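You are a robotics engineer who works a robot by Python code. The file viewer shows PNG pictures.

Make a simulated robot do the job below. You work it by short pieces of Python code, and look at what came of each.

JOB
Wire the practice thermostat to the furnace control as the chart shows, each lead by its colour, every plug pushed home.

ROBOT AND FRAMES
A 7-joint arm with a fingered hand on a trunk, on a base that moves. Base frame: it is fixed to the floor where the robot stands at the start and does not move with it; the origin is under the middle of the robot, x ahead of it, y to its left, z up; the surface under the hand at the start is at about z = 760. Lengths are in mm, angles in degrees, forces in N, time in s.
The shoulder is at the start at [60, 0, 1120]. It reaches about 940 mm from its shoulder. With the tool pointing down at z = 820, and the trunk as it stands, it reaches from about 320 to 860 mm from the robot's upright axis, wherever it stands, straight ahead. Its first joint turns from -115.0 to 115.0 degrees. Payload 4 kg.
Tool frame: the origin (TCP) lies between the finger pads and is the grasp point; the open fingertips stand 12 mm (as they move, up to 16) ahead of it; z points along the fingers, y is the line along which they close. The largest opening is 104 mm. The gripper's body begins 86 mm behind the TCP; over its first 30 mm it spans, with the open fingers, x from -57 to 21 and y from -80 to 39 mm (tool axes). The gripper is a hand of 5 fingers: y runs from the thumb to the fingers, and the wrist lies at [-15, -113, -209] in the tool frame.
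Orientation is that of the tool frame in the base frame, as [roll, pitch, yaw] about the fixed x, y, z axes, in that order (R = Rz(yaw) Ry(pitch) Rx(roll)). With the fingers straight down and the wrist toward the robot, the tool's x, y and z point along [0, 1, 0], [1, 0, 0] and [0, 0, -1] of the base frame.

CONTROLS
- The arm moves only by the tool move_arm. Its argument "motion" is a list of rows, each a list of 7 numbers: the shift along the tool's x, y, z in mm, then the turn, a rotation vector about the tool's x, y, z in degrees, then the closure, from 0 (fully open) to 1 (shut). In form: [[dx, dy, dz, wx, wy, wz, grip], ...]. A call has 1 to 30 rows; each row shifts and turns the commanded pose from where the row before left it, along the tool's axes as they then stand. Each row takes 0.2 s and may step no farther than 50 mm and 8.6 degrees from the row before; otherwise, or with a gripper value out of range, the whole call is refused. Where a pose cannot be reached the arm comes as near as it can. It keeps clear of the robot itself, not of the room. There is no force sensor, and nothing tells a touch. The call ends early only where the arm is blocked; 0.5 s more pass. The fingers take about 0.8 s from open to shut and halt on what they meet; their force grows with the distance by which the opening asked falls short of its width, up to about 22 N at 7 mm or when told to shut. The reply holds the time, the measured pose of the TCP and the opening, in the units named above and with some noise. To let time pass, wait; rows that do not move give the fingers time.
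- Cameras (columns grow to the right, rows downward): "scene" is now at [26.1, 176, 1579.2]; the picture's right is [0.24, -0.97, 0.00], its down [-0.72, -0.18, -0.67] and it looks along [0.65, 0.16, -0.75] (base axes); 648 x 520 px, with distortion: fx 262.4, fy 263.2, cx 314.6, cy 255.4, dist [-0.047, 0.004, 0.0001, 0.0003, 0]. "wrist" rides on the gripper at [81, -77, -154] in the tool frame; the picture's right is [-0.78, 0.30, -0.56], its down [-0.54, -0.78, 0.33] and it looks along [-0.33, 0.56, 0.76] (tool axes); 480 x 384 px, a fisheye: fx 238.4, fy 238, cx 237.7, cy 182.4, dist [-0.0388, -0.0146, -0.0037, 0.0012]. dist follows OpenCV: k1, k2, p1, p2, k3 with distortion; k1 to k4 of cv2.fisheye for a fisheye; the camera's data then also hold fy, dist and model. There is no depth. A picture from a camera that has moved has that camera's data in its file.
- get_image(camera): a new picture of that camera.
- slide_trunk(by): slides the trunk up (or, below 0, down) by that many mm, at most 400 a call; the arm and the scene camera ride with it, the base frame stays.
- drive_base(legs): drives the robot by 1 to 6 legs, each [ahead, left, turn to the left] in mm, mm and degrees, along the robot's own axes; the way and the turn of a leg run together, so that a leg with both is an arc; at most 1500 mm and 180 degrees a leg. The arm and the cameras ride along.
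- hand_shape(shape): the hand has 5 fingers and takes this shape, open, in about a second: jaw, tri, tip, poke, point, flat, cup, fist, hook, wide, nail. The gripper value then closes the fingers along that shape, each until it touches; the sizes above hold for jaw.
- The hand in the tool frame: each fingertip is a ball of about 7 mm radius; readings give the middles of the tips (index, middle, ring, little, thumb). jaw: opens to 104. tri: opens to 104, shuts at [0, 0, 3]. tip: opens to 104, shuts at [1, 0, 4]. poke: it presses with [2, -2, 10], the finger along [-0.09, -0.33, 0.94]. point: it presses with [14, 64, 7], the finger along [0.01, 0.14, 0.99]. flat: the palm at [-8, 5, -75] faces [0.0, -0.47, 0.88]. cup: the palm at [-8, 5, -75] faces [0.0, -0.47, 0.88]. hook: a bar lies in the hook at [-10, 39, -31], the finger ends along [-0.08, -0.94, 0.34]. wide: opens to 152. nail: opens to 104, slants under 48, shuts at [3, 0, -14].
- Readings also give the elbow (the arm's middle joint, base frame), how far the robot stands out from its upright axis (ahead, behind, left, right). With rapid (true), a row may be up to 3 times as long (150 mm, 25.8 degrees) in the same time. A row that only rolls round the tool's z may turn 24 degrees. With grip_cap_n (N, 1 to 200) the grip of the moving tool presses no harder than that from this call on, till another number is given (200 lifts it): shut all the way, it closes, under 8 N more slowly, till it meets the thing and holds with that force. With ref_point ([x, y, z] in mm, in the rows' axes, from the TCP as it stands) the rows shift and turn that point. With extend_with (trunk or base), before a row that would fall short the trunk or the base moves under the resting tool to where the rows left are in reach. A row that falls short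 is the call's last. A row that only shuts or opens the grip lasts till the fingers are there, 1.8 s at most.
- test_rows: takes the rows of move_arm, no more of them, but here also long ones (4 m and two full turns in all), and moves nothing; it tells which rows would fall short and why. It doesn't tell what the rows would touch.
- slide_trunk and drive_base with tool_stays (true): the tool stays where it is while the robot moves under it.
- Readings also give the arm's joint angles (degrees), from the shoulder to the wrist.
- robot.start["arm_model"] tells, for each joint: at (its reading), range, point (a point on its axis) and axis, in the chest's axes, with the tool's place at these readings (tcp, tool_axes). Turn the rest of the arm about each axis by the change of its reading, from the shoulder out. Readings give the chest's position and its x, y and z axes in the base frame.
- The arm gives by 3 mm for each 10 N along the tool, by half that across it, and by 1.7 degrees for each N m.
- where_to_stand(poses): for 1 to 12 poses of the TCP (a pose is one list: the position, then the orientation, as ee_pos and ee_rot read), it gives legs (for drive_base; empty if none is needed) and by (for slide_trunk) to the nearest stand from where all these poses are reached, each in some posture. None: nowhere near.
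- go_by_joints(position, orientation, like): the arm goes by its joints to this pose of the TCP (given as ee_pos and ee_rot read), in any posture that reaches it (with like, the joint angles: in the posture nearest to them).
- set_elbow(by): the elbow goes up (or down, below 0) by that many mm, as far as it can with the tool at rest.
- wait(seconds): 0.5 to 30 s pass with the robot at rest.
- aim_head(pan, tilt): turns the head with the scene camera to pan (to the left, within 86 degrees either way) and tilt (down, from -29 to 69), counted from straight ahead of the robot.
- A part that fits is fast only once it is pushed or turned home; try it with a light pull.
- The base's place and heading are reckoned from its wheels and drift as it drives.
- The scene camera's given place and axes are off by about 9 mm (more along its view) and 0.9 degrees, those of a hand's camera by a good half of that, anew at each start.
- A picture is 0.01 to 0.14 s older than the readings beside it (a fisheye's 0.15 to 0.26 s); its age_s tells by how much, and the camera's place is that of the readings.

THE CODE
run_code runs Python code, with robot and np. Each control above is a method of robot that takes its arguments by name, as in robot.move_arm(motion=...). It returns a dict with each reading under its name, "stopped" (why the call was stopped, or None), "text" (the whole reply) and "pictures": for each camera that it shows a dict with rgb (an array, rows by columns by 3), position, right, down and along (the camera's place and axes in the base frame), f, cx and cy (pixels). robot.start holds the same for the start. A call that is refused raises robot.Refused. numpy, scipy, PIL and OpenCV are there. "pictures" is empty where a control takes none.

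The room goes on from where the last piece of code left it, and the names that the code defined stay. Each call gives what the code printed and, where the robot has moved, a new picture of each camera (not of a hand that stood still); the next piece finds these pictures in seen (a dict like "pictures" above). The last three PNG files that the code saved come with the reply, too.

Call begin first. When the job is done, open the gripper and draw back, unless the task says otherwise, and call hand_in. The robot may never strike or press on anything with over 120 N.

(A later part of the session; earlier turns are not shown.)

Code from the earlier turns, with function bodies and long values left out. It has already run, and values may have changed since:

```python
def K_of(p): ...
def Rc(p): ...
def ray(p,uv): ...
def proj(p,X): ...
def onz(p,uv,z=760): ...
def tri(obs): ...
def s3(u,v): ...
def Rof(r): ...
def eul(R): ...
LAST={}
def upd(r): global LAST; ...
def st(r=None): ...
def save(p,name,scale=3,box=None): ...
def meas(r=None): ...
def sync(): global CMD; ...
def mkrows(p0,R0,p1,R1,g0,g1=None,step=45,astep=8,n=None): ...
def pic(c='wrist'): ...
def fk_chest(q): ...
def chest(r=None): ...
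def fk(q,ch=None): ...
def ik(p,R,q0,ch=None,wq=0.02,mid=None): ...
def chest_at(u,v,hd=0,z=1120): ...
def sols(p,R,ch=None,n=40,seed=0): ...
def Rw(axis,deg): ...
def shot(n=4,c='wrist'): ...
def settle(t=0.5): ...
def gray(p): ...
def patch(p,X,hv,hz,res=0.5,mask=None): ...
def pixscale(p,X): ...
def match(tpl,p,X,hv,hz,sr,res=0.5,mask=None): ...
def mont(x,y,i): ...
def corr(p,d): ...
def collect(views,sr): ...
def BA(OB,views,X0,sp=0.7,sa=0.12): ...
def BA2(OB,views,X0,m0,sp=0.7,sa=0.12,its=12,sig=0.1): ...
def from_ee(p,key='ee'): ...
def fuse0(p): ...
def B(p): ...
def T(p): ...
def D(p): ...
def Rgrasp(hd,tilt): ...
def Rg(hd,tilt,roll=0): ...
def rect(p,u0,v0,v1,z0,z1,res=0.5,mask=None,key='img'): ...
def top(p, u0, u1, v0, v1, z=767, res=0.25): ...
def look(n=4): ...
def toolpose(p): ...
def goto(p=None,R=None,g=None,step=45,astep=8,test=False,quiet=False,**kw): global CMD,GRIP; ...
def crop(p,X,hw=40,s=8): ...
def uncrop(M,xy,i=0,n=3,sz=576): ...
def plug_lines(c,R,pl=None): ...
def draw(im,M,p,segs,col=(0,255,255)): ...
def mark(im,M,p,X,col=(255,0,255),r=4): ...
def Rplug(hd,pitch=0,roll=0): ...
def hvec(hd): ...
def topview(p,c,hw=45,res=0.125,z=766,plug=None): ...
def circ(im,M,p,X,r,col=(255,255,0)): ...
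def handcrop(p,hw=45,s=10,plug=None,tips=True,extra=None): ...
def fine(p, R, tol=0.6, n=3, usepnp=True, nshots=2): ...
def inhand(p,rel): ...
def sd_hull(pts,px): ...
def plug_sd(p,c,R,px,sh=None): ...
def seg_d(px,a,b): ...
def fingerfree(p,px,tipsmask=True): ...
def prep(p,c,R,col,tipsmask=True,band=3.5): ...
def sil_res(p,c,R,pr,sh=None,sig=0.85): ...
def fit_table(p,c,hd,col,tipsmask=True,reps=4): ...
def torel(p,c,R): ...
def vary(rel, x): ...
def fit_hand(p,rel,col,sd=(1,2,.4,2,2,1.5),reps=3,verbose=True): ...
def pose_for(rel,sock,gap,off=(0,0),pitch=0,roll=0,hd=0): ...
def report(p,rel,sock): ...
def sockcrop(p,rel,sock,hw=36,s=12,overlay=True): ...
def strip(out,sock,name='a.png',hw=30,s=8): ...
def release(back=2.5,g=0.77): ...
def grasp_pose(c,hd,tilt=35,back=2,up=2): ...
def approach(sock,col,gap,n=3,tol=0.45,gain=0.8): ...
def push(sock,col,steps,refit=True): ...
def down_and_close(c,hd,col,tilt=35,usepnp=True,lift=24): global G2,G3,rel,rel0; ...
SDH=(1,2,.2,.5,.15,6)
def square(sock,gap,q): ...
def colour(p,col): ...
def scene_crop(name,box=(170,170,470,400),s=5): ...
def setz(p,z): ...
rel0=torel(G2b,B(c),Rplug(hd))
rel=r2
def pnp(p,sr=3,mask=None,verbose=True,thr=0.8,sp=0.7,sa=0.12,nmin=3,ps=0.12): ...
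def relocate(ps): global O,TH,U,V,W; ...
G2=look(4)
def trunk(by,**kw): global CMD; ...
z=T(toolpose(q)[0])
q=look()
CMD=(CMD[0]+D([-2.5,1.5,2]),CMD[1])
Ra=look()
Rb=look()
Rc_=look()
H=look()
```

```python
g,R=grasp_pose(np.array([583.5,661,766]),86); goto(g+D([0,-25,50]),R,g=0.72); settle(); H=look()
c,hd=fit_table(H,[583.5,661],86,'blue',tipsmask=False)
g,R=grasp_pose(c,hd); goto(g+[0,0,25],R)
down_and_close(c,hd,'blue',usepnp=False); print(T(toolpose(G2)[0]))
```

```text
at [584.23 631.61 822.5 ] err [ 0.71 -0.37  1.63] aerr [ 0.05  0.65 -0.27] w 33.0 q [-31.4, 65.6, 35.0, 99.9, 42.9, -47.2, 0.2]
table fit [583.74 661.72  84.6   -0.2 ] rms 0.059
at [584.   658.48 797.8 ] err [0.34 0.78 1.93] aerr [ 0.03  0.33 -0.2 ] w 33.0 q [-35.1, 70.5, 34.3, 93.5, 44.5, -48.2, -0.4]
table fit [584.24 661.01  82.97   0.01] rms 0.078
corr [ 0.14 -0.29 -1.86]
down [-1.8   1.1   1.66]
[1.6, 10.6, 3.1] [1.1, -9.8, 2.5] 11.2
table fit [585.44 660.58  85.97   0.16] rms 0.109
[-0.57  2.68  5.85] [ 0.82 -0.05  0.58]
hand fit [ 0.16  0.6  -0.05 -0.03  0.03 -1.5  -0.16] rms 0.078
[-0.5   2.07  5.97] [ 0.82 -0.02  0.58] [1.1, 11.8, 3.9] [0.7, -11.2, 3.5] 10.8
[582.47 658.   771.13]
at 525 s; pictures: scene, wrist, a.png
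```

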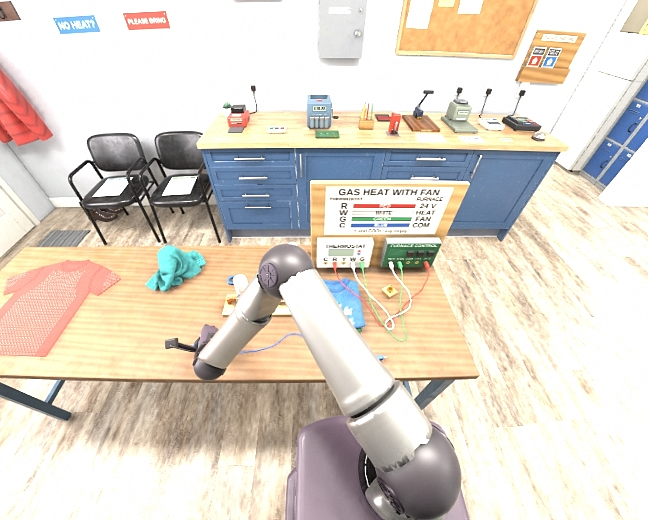

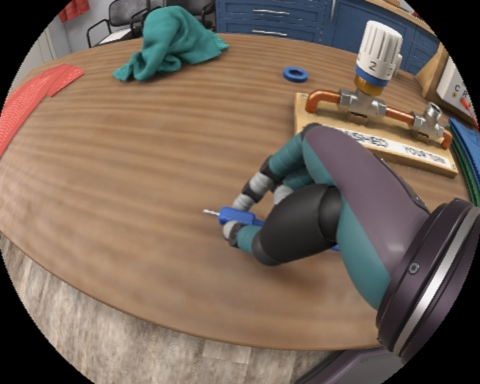

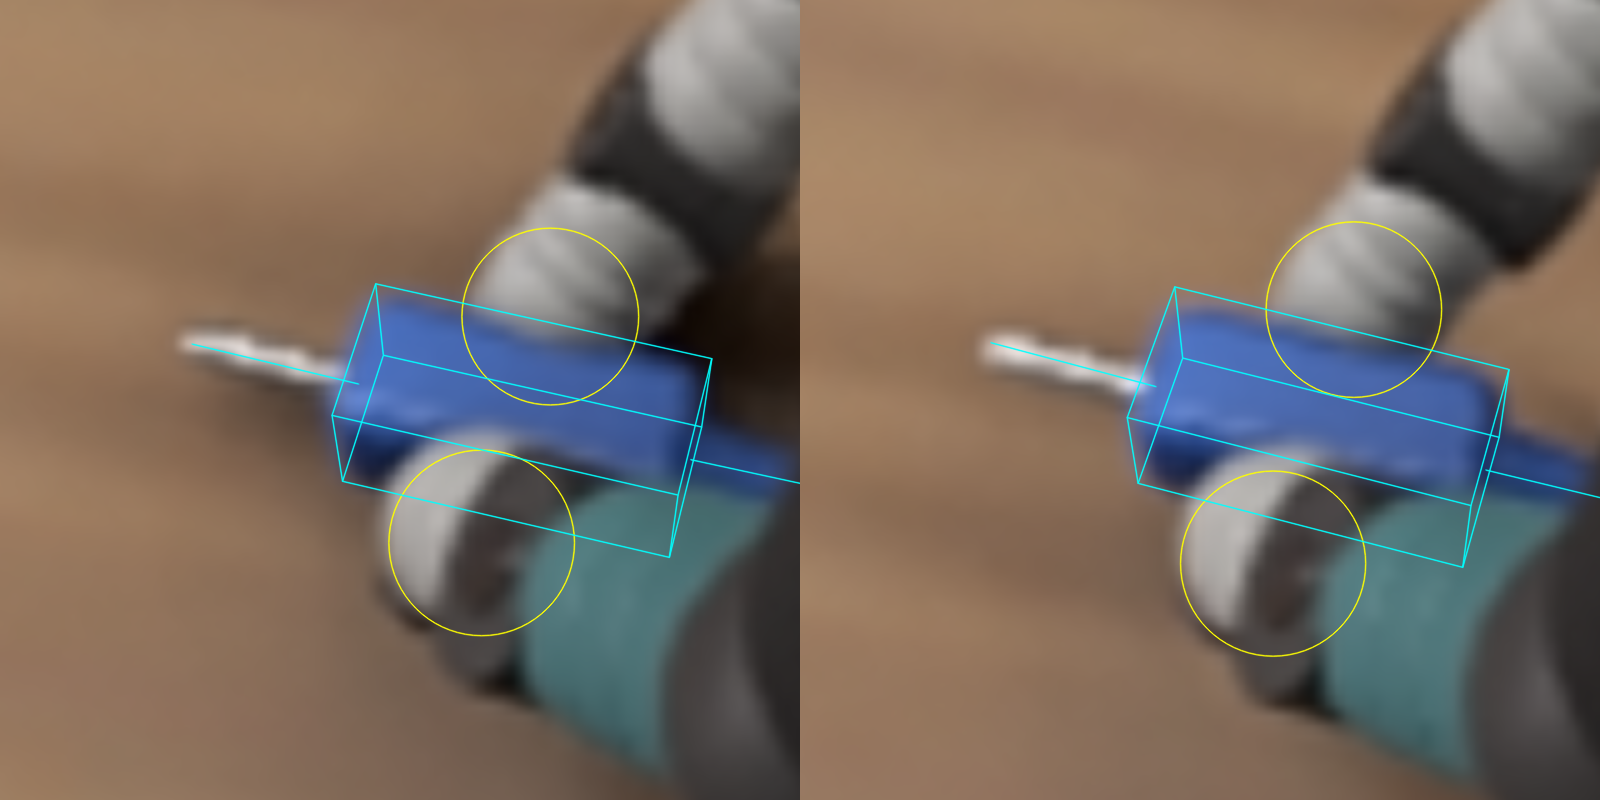

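```python
goto(B([595,620,930]),step=20)
goto(B([630,420,1030]),Rg(50,35),step=20)
goto(B([720,260,980]),Rg(0,35),step=18); settle(); q=look(); save(q,'b.png',2); rel=fit_hand(q,rel0,'blue',sd=SDH) if False else rel
ROLL=-10
p,R=pose_for(rel,'C',50,roll=ROLL); goto(p+[0,0,45],R,step=15)
p,R=pose_for(rel,'C',16,roll=ROLL); goto(p,R,step=8); settle()
I1=pnp(look(6)); rel=fit_hand(I1,rel0,'blue',sd=SDH,reps=4); report(I1,rel,'C')
save(np.hstack([sockcrop(I1,rel,'C',overlay=o)[0] for o in (0,1)]),'a.png',1)
```

```text
at [595.4  619.63 932.  ] err [ 0.4  -0.37  2.  ] aerr [ 0.24  0.3  -0.58] w 10.8 q [-28.3, 48.7, 38.0, 104.9, 59.9, -42.1, -9.9]
at [ 631.46  419.36 1031.5 ] err [ 1.46 -0.64  1.5 ] aerr [ 0.01  0.63 -0.29] w 10.8 q [-13.1, 21.8, 40.7, 121.4, 90.1, -48.8, -9.7]
at [719.04 257.45 979.4 ] err [-0.96 -2.55 -0.6 ] aerr [ 0.25  0.5  -0.46] w 10.7 q [-11.0, 37.5, 28.5, 106.4, 104.7, -70.1, 5.5]
at [826.88 237.16 874.2 ] err [-3.7  -1.13 -0.72] aerr [ 0.3   0.31 -0.2 ] w 10.7 q [-15.0, 62.5, 18.8, 82.3, 94.3, -72.4, 2.2]
at [863.58 237.63 828.5 ] err [-1.   -0.66 -1.42] aerr [ 0.3   0.31 -0.1 ] w 10.1 q [-15.3, 71.6, 17.5, 71.3, 92.9, -70.8, -0.5]
pnp n 15 med px 0.055 tcp shift [ 0.25 -0.77  0.36] rot [0.04 0.03 0.06]
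hand fit [ 0.66  0.16  0.01  0.03  0.01 -3.74  0.04] rms 0.075
tip-socket (u,v,z) [-18.09  -2.74  -2.37] yaw -2.4 pitch 0.0 w 10.1 tips [1.1, 11.8, 3.9] [2.7, -11.4, 3.5]
at 538 s; pictures: scene, wrist, b.png, a.png
```

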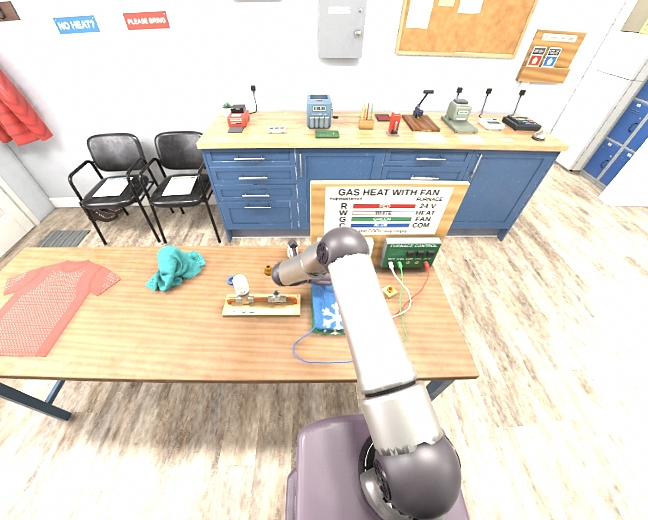

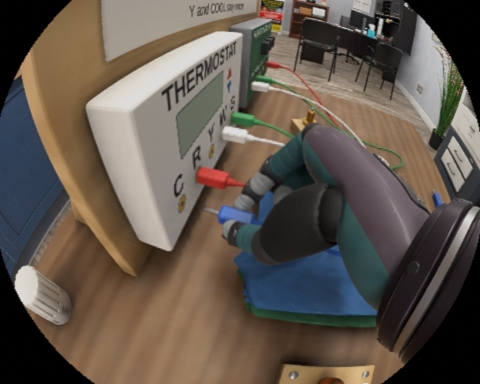

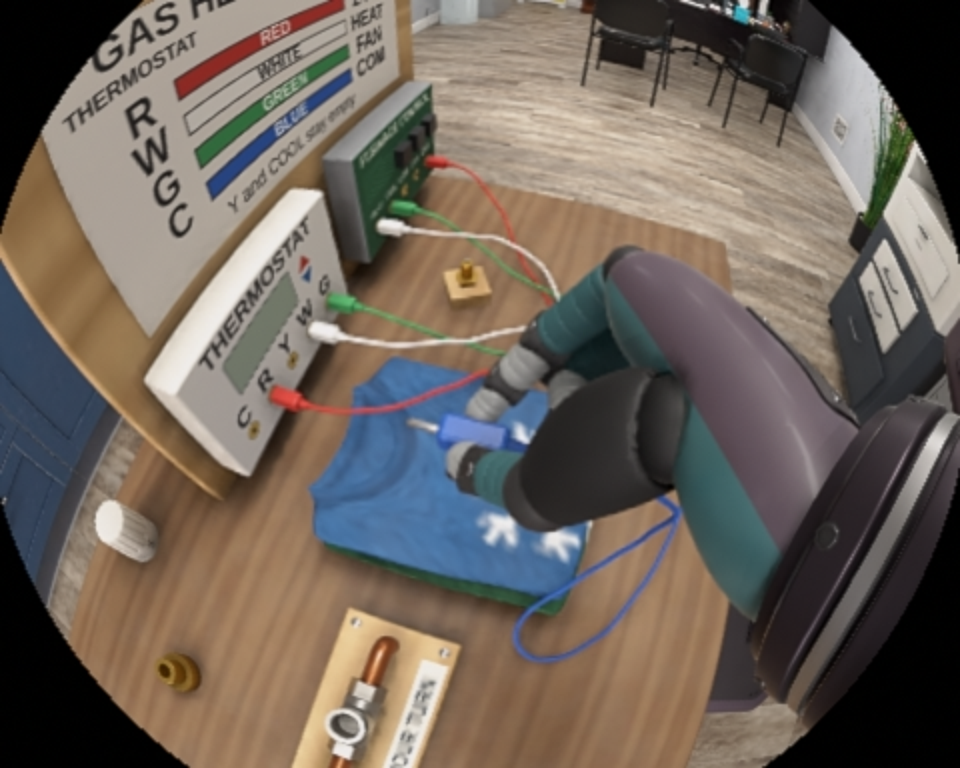

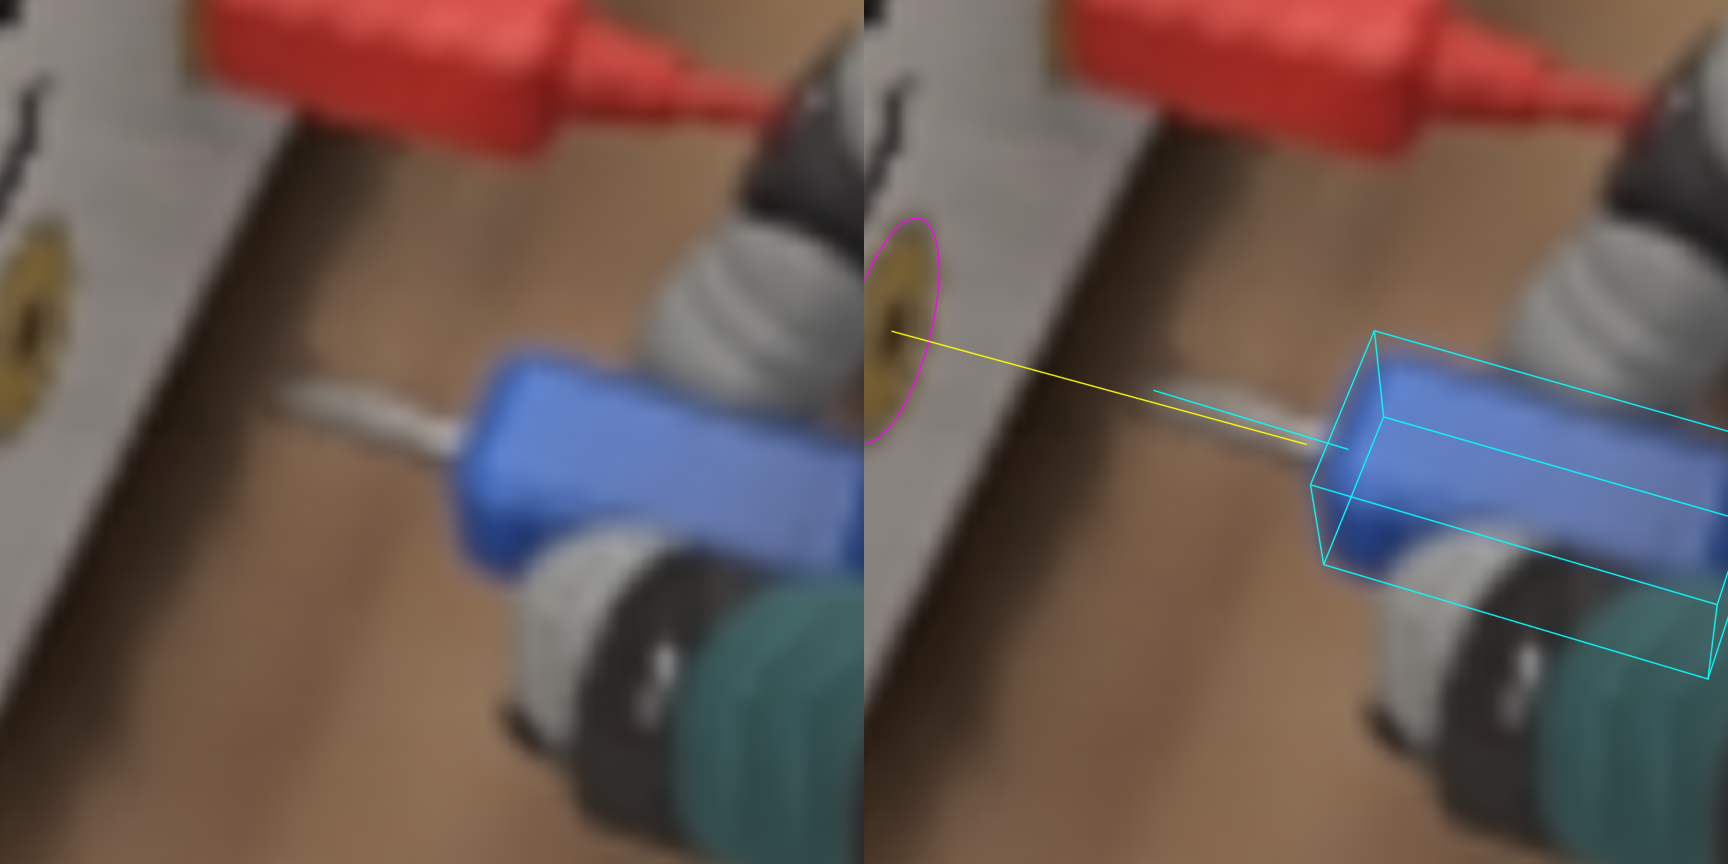

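```python
square('C',10,I1)
BIAS=np.array([0,0.6,0])
q,r2=approach('C','blue',3); rel=r2
out=[(q,r2)]+push('C','blue',[3,3,3]); strip(out,'C')
```

```text
n 20 tip-socket (u,v,z) [-9.76 -1.09  0.74] yaw -2.5 pitch -0.2 w 10.1 tips [1.1, 11.8, 3.9] [2.7, -11.4, 3.5]
at [875.24 238.81 829.2 ] err [-4.04 -1.35 -2.51] aerr [ 0.27  0.6  -0.3 ] w 10.1 q [-14.8, 72.0, 17.6, 69.3, 92.3, -69.5, -3.7]
n 19 tip-socket (u,v,z) [-3.39 -0.41 -0.02] yaw -2.0 pitch -0.3 w 10.1 tips [1.1, 11.8, 3.9] [1.3, -11.8, 2.8]
lag [2.2 1.5 1.7] slip [0.2 0.  0. ] tip-socket (u,v,z) [ 0.04 -0.66 -0.02] yaw -2.3 pitch -0.4 w 10.1 tips [1.1, 11.8, 3.9] [1.3, -11.8, 2.8]
lag [2.9 1.8 1.5] slip [0.1 0.1 0. ] tip-socket (u,v,z) [ 2.29 -1.22  0.28] yaw -3.0 pitch -0.1 w 10.1 tips [1.1, 11.8, 3.9] [1.3, -11.8, 2.8]
lag [3.2 3.5 1.1] slip [-0.1 -0.8 -0.1] tip-socket (u,v,z) [ 4.68 -1.41  0.11] yaw 1.9 pitch -1.2 w 9.9 tips [1.1, 11.8, 3.9] [0.6, -9.3, 2.3]
at 545 s; pictures: scene, wrist, a.png
```

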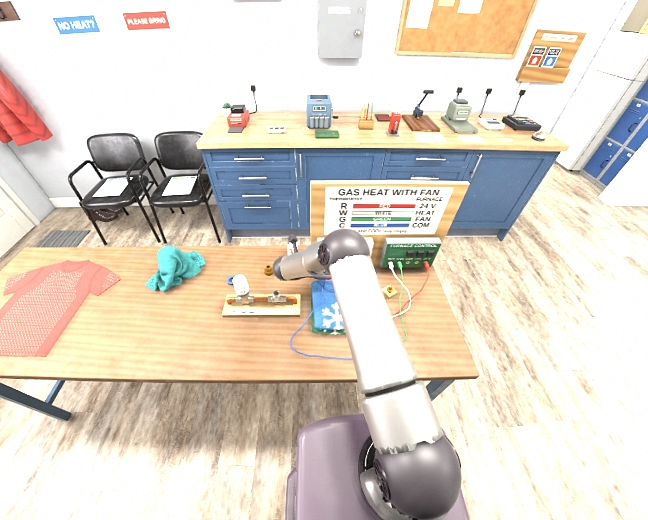

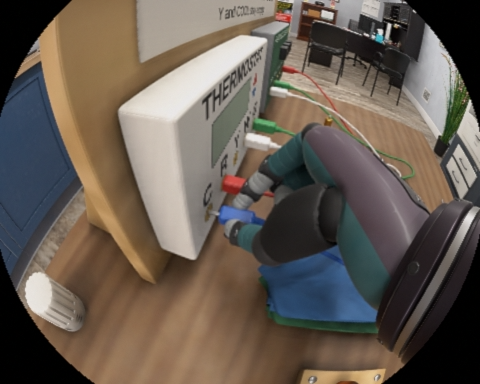

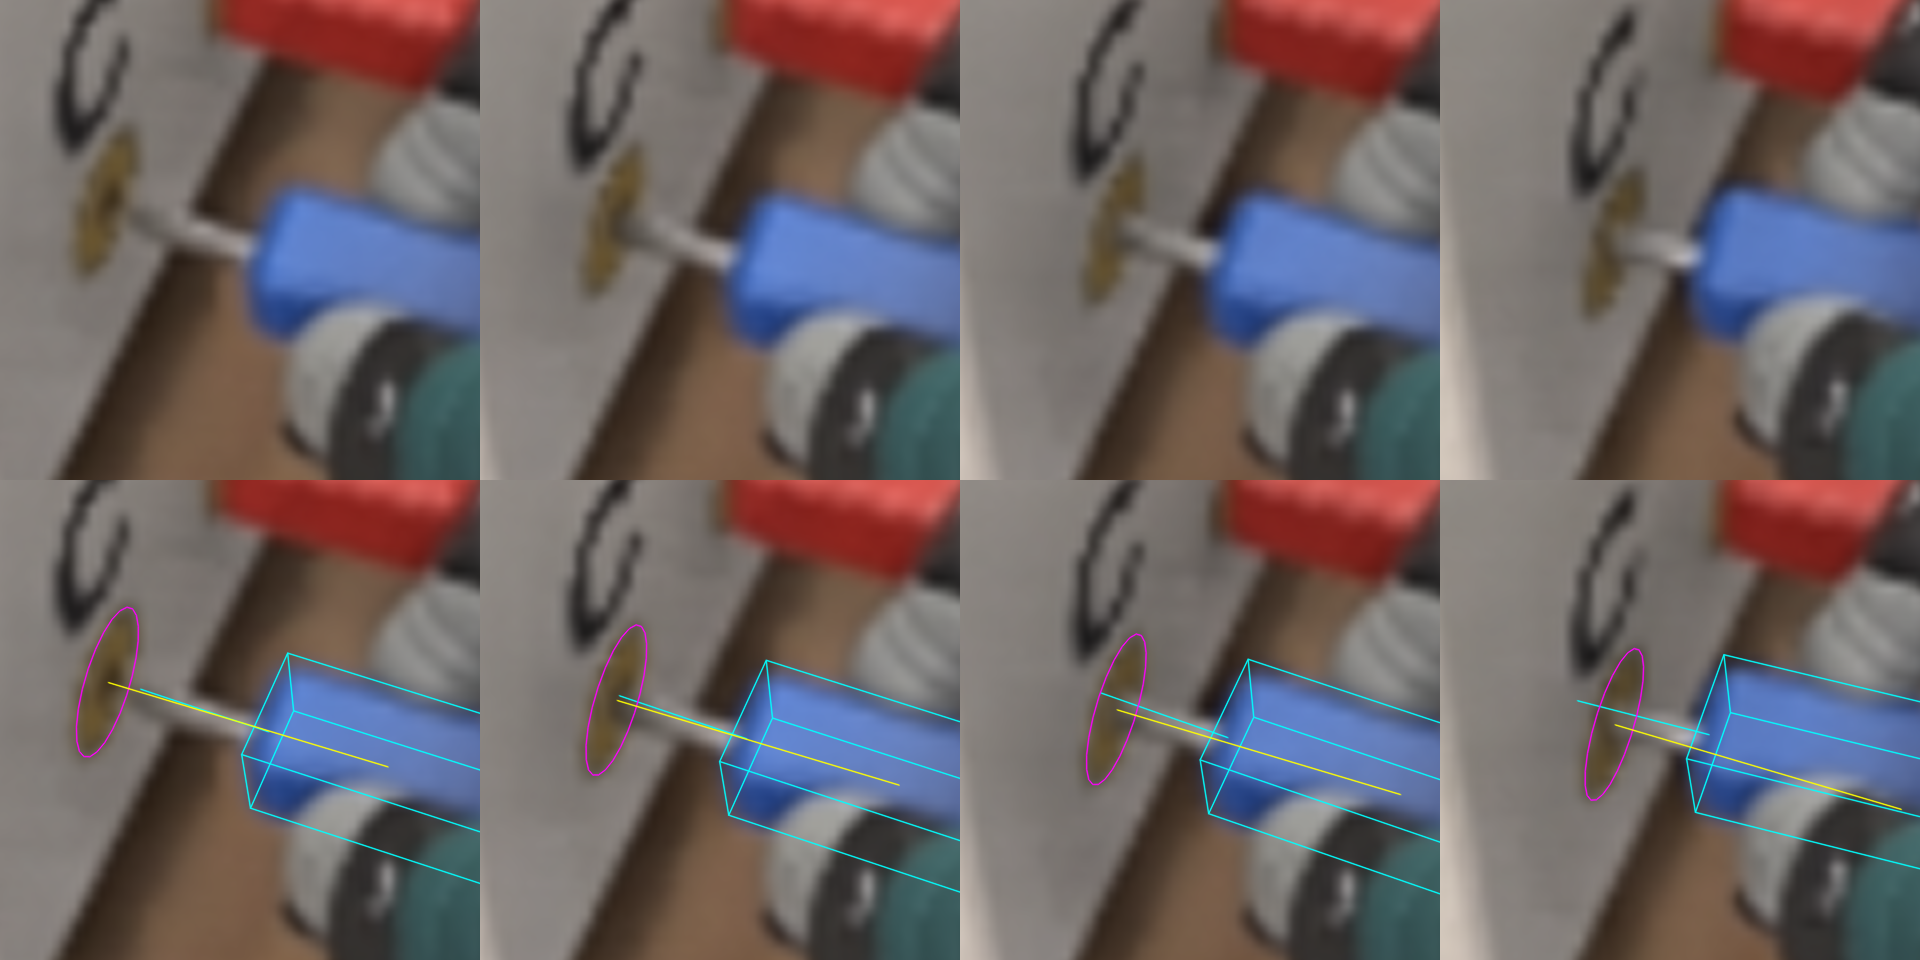

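```python
out=push('C','blue',[[2.5,1.0,0],3,3,3]); strip(out,'C')
```

```text
at [886.82 238.25 830.5 ] err [-3.96 -2.91 -1.21] aerr [ 0.09  0.68 -0.31] w 11.4 q [-14.8, 73.2, 17.7, 66.4, 92.6, -69.7, -5.7]
lag [3.3 1.5 2. ] slip [-0.5 -0.9 -0.1] tip-socket (u,v,z) [ 6.74 -1.19  0.06] yaw -3.7 pitch 0.5 w 10.3 tips [0.5, 12.0, 4.4] [2.2, -9.1, 1.7]
at [889.15 239.15 829.2 ] err [-4.63 -2.01 -2.51] aerr [ 0.08  0.78 -0.41] w 10.2 q [-14.8, 73.5, 17.8, 65.5, 92.7, -69.6, -6.3]
lag [4.3 2.2 1.8] slip [-1.3 -0.8 -0.1] tip-socket (u,v,z) [ 7.91 -1.29 -0.02] yaw -2.7 pitch -0.2 w 9.8 tips [0.5, 12.0, 4.4] [0.8, -9.2, 1.2]
at [891.03 239.56 829.3 ] err [-5.75 -1.6  -2.41] aerr [ 0.07  0.88 -0.51] w 9.9 q [-14.8, 73.9, 17.8, 64.7, 92.9, -69.8, -6.8]
lag [5.9 0.7 1.4] slip [-1.5 -1.3 -0.3] tip-socket (u,v,z) [ 9.04 -0.25 -0.12] yaw -2.5 pitch -0.9 w 9.9 tips [0.5, 12.0, 4.4] [0.8, -9.2, 1.2]
at [894.64 240.2  829.1 ] err [-5.14 -0.95 -2.61] aerr [ 0.07  0.88 -0.51] w 9.9 q [-14.7, 74.2, 17.9, 64.0, 92.9, -69.7, -7.4]
lag [5.6 1.4 1.7] slip [-1.7 -1.2 -0.2] tip-socket (u,v,z) [12.17 -0.63 -0.63] yaw -1.9 pitch -1.4 w 9.9 tips [0.5, 12.0, 4.4] [0.3, -9.7, 2.1]
at 549 s; pictures: scene, wrist, a.png
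```

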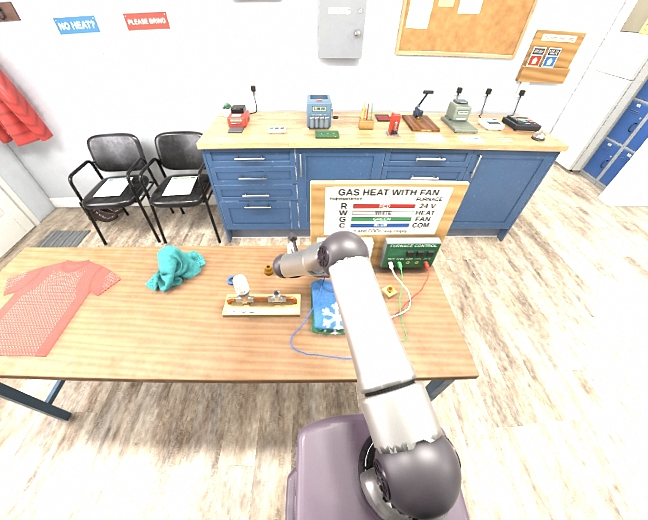

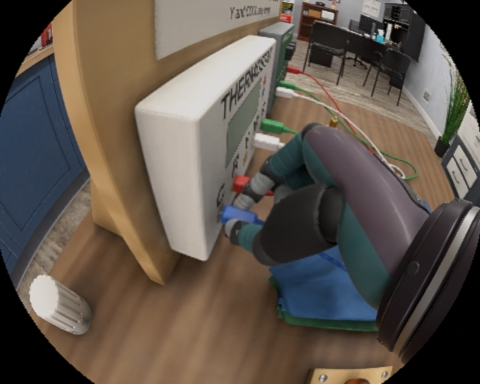

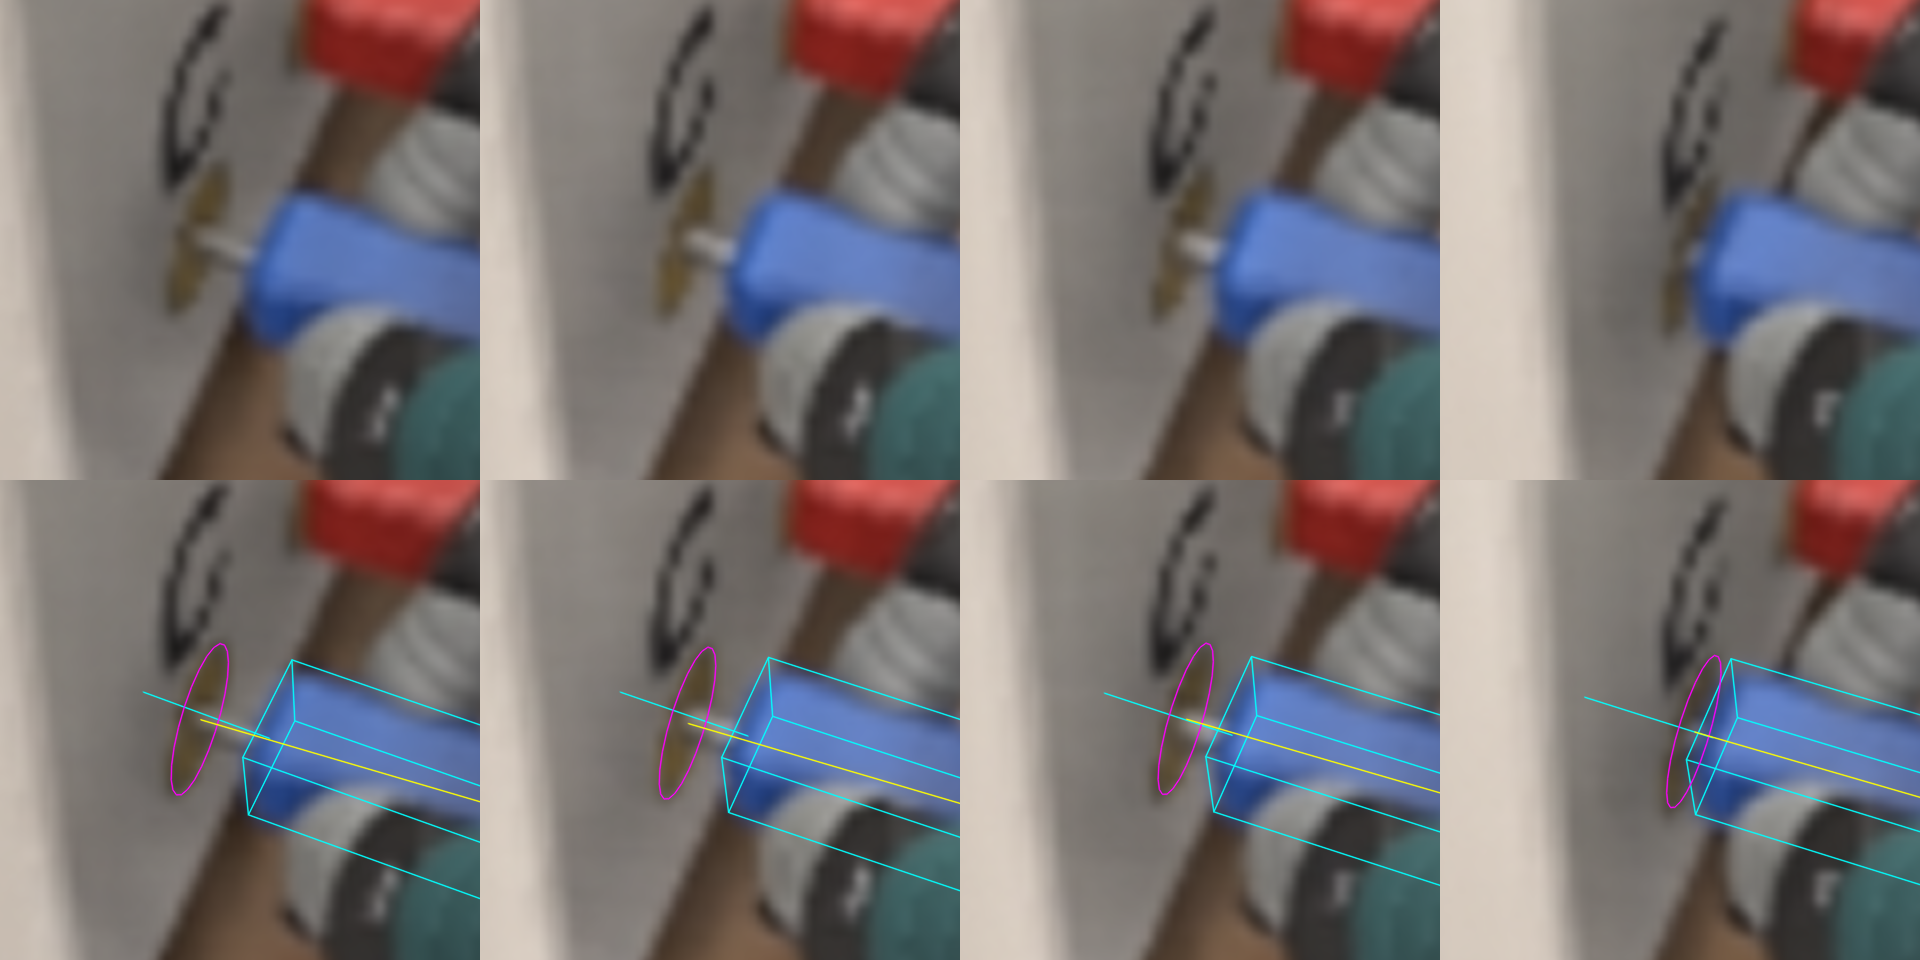

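```python
out=push('C','blue',[2.5,2,-9,5.5]); strip(out,'C')
```

```text
at [895.84 239.66 830.2 ] err [-6.44 -1.5  -1.51] aerr [ 0.07  0.88 -0.51] w 10.1 q [-14.7, 74.5, 17.9, 63.2, 93.0, -69.8, -7.9]
lag [6.1 1.  1.5] slip [-2.2 -1.3 -0.2] tip-socket (u,v,z) [13.73 -0.06 -0.19] yaw -1.5 pitch -1.2 w 10.2 tips [0.5, 12.0, 4.4] [0.3, -9.7, 2.1]
at [896.06 239.7  830.3 ] err [-8.22 -1.46 -1.41] aerr [ 0.06  0.98 -0.61] w 10.2 q [-14.7, 74.6, 17.9, 63.0, 93.1, -69.9, -8.1]
time_s: 550.9
ee_pos: [796.3, 476.4, 830.3]
ee_rot: [168.4, -33.5, 22.8]
width: 10.2
shape: tip
fingertips: [[0.5, 12.0, 4.4], [-8.3, -2.1, -59.3], [-25.2, -3.8, -66.1], [-36.6, -6.0, -69.1], [0.3, -9.7, 2.1]]
joint angles: [-14.7, 74.6, 17.9, 63.0, 93.1, -69.9, -8.1]
elbow: [481.6, 371.0, 1217.6]
joints allow a turn about the tool's z of: [230.0, -360.0]
trunk travel left (down, up): [-706.0, 284.0]
robot x, y, heading: [131.5, 185.3, 15.7]
stands out: [732.0, 276.0, 294.0, 276.0]
chest position: [132.5, 189.1, 1125.3]
chest axes: [[0.9638, 0.2667, -0.0008], [-0.2667, 0.9638, -0.001], [0.0005, 0.0012, 1.0]]
head pan, tilt: [0.1, 44.9]
lag [8.  0.3 1. ] slip [-2.3 -1.4 -0.3] tip-socket (u,v,z) [13.68  0.38 -0.3 ] yaw -1.8 pitch -2.0 w 10.2 tips [0.5, 12.0, 4.4] [0.3, -9.7, 2.1]
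at [894.65 238.02 828.8 ] err [-0.63 -3.14 -2.91] aerr [ 0.18  0.69 -0.45] w 10.3 q [-14.7, 74.0, 17.8, 64.4, 92.6, -69.6, -6.9]
lag [1.3 1.7 2.3] slip [-0.3 -0.8 -0.1] tip-socket (u,v,z) [13.45 -1.49 -0.49] yaw -3.9 pitch -0.1 w 10.2 tips [0.5, 12.0, 4.4] [2.7, -10.0, 2.0]
at [896.01 239.51 828.9 ] err [-4.78 -1.65 -2.81] aerr [ 0.08  0.78 -0.41] w 9.7 q [-14.7, 74.4, 17.9, 63.6, 92.8, -69.7, -7.6]
lag [5.4 0.6 1.4] slip [-1.5 -1.  -0.3] tip-socket (u,v,z) [13.66  0.27 -0.1 ] yaw -2.1 pitch -0.8 w 9.7 tips [0.5, 12.0, 4.4] [0.9, -9.3, 2.4]
at 554 s; pictures: scene, wrist, a.png
```

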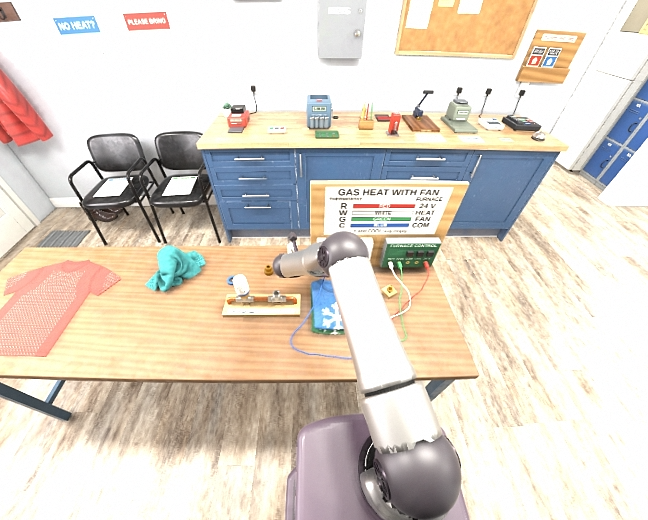

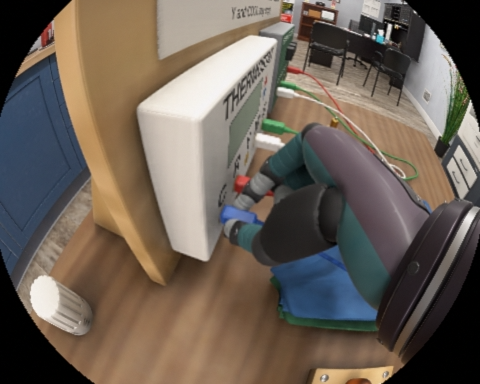

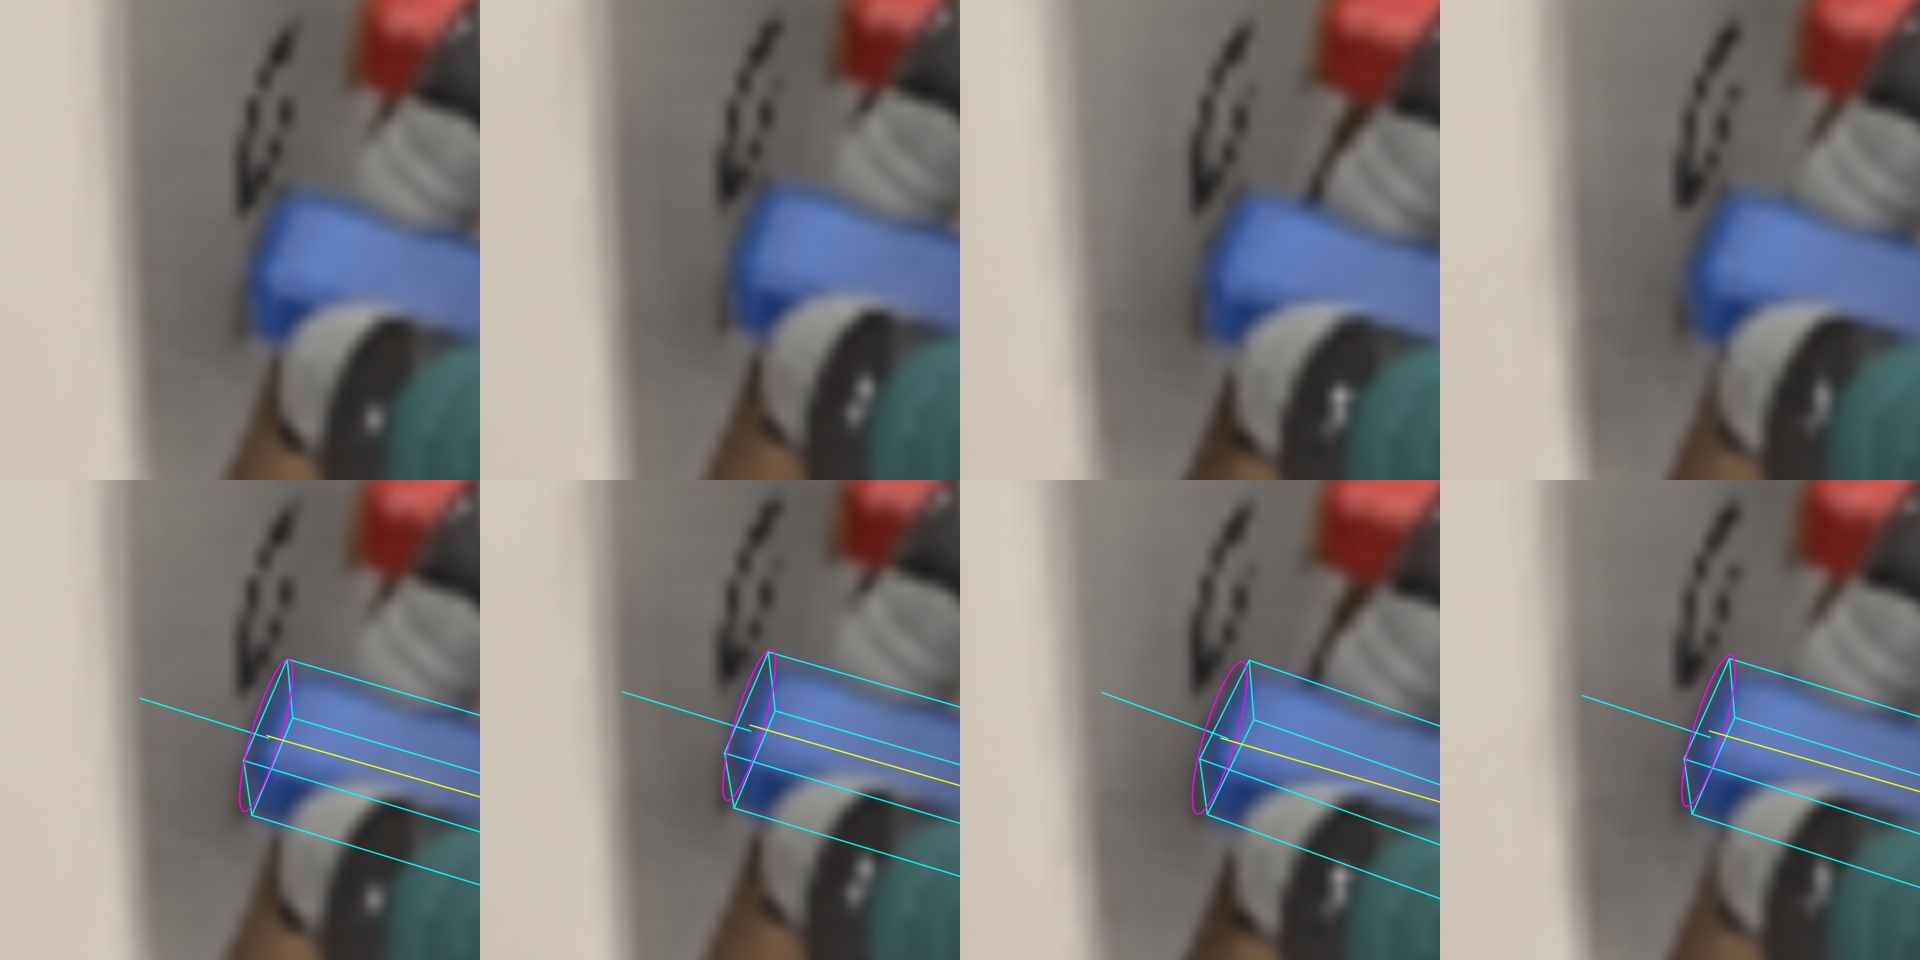

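```python
release(back=3.5,g=0.81)
goto(B([760,200,950]),Rg(0,35),g=0.7)
goto(B([660,140,960]),Rg(-45,35))
goto(B([570,135,880]),Rg(-90,35),test=True)
goto(B([570,135,880]),Rg(-90,35)); settle(); H=look(); save(H,'a.png',2); save(top(H,490,630,0,160,766,.2),'b.png',1)
```

```text
at [894.62 238.65 829.4 ] err [-2.66 -2.51 -2.31] aerr [ 0.09  0.68 -0.41] w 9.6 q [-14.7, 74.2, 17.9, 64.0, 92.7, -69.7, -7.2]
w 18.7
at [758.77 200.03 948.8 ] err [-1.23  0.03 -1.2 ] aerr [ 0.25  0.3  -0.26] w 27.9 q [-4.9, 41.7, 24.4, 105.1, 96.9, -63.0, 5.3]
at [660.42 140.78 960.4 ] err [0.42 0.78 0.4 ] aerr [ 0.03  0.26 -0.14] w 27.9 q [-4.8, 41.9, 23.9, 101.5, 126.2, -83.7, 23.2]
every row is in reach
fingertips at the last pose, as now bent (base frame): [[488.0, 278.0, 878.0], [504.0, 321.0, 914.0], [502.0, 339.0, 911.0], [499.0, 353.0, 910.0], [531.0, 292.0, 878.0]]
at [568.65 134.   883.6 ] err [-1.35 -1.    3.6 ] aerr [-0.2   0.65 -0.09] w 27.9 q [-0.9, 54.2, 20.2, 95.7, 151.1, -85.0, 49.2]
at 564 s; pictures: scene, wrist, a.png, b.png
```

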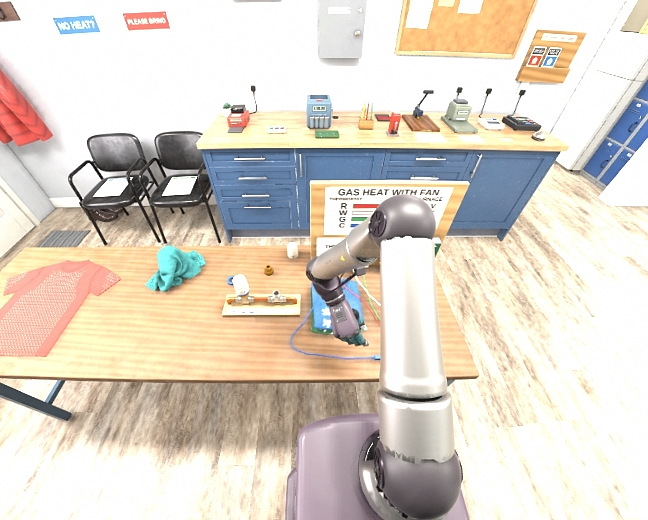

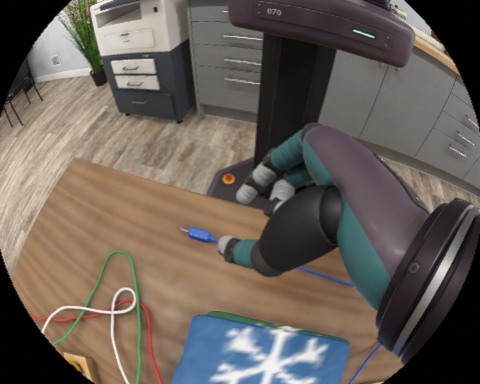

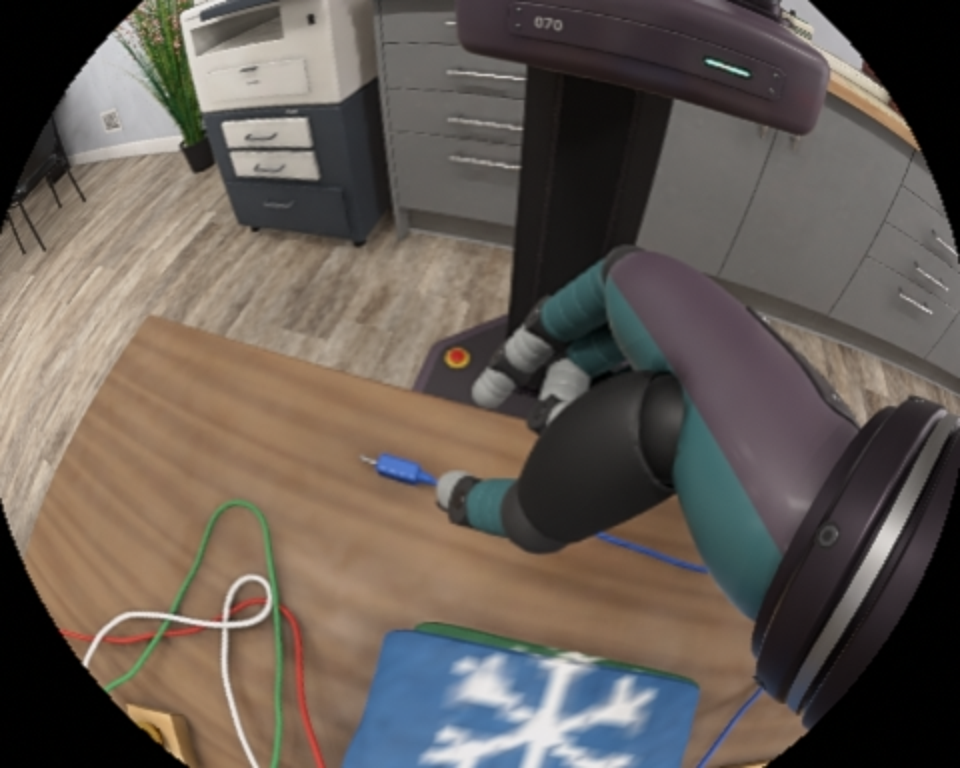

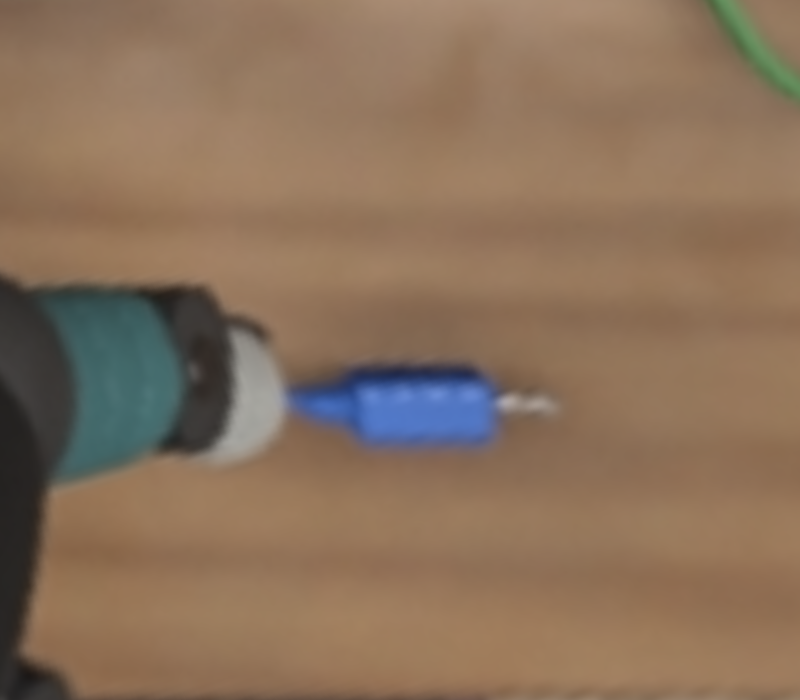

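```python
c,hd=fit_table(H,[549,75.5],-90,'blue',tipsmask=False)
g,R=grasp_pose(c,hd); goto(g+[0,0,30],R,g=0.72)
down_and_close(c,hd,'blue',usepnp=False); print(T(toolpose(G2)[0]))
if 8<LAST['width']<14:
    goto(B([565,30,880]),step=15)
    goto(B([620,-100,910]),Rg(-60,35),step=15)
    goto(B([720,-170,920]),Rg(-25,35),step=15); settle(); q=look(); save(q,'b.png',2)
```

```text
table fit [548.74  76.15 -91.03  -0.02] rms 0.061
at [546.01  79.81 801.  ] err [-2.51 -0.35  0.13] aerr [ 0.21  0.32 -0.03] w 26.7 q [3.1, 62.8, 15.6, 98.2, 145.1, -73.2, 49.6]
table fit [550.57  76.43 -90.83   0.04] rms 0.069
corr [ 2.98 -0.68 -1.2 ]
at [548.16  81.18 771.7 ] err [-3.34  1.7   2.83] aerr [-0.1   0.25 -0.07] w 27.6 q [2.5, 67.5, 14.9, 95.2, 144.1, -71.6, 50.5]
down [-2.06  0.63  1.14]
[0.8, 9.2, 2.9] [1.8, -13.1, 1.6] 11.8
table fit [551.04  76.82 -91.31   0.01] rms 0.099
[ 0.66 -0.65  5.52] [0.82 0.   0.57]
hand fit [-0.07  0.44 -0.04 -0.23  0.05  4.   -0.03] rms 0.081
[ 0.58 -1.09  5.52] [ 0.82 -0.07  0.57] [2.4, 8.8, 2.8] [0.8, -13.6, 2.8] 11.9
[550.47  80.53 770.15]
at [561.64  31.67 880.6 ] err [-3.36  1.67  0.6 ] aerr [ 0.31  0.41 -0.19] w 11.4 q [9.5, 51.6, 15.9, 100.4, 144.6, -79.8, 41.3]
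at [ 616.78 -100.12  909.4 ] err [-3.22 -0.12 -0.6 ] aerr [ 0.26  0.34 -0.14] w 11.4 q [17.8, 44.4, 10.5, 106.2, 117.4, -66.3, 18.7]
at [ 716.72 -169.5   918.7 ] err [-3.28  0.5  -1.3 ] aerr [ 0.22  0.67 -0.19] w 13.2 q [24.8, 44.3, 6.0, 102.7, 89.8, -43.0, 2.0]
at 581 s; pictures: scene, wrist, a.png, b.png
```

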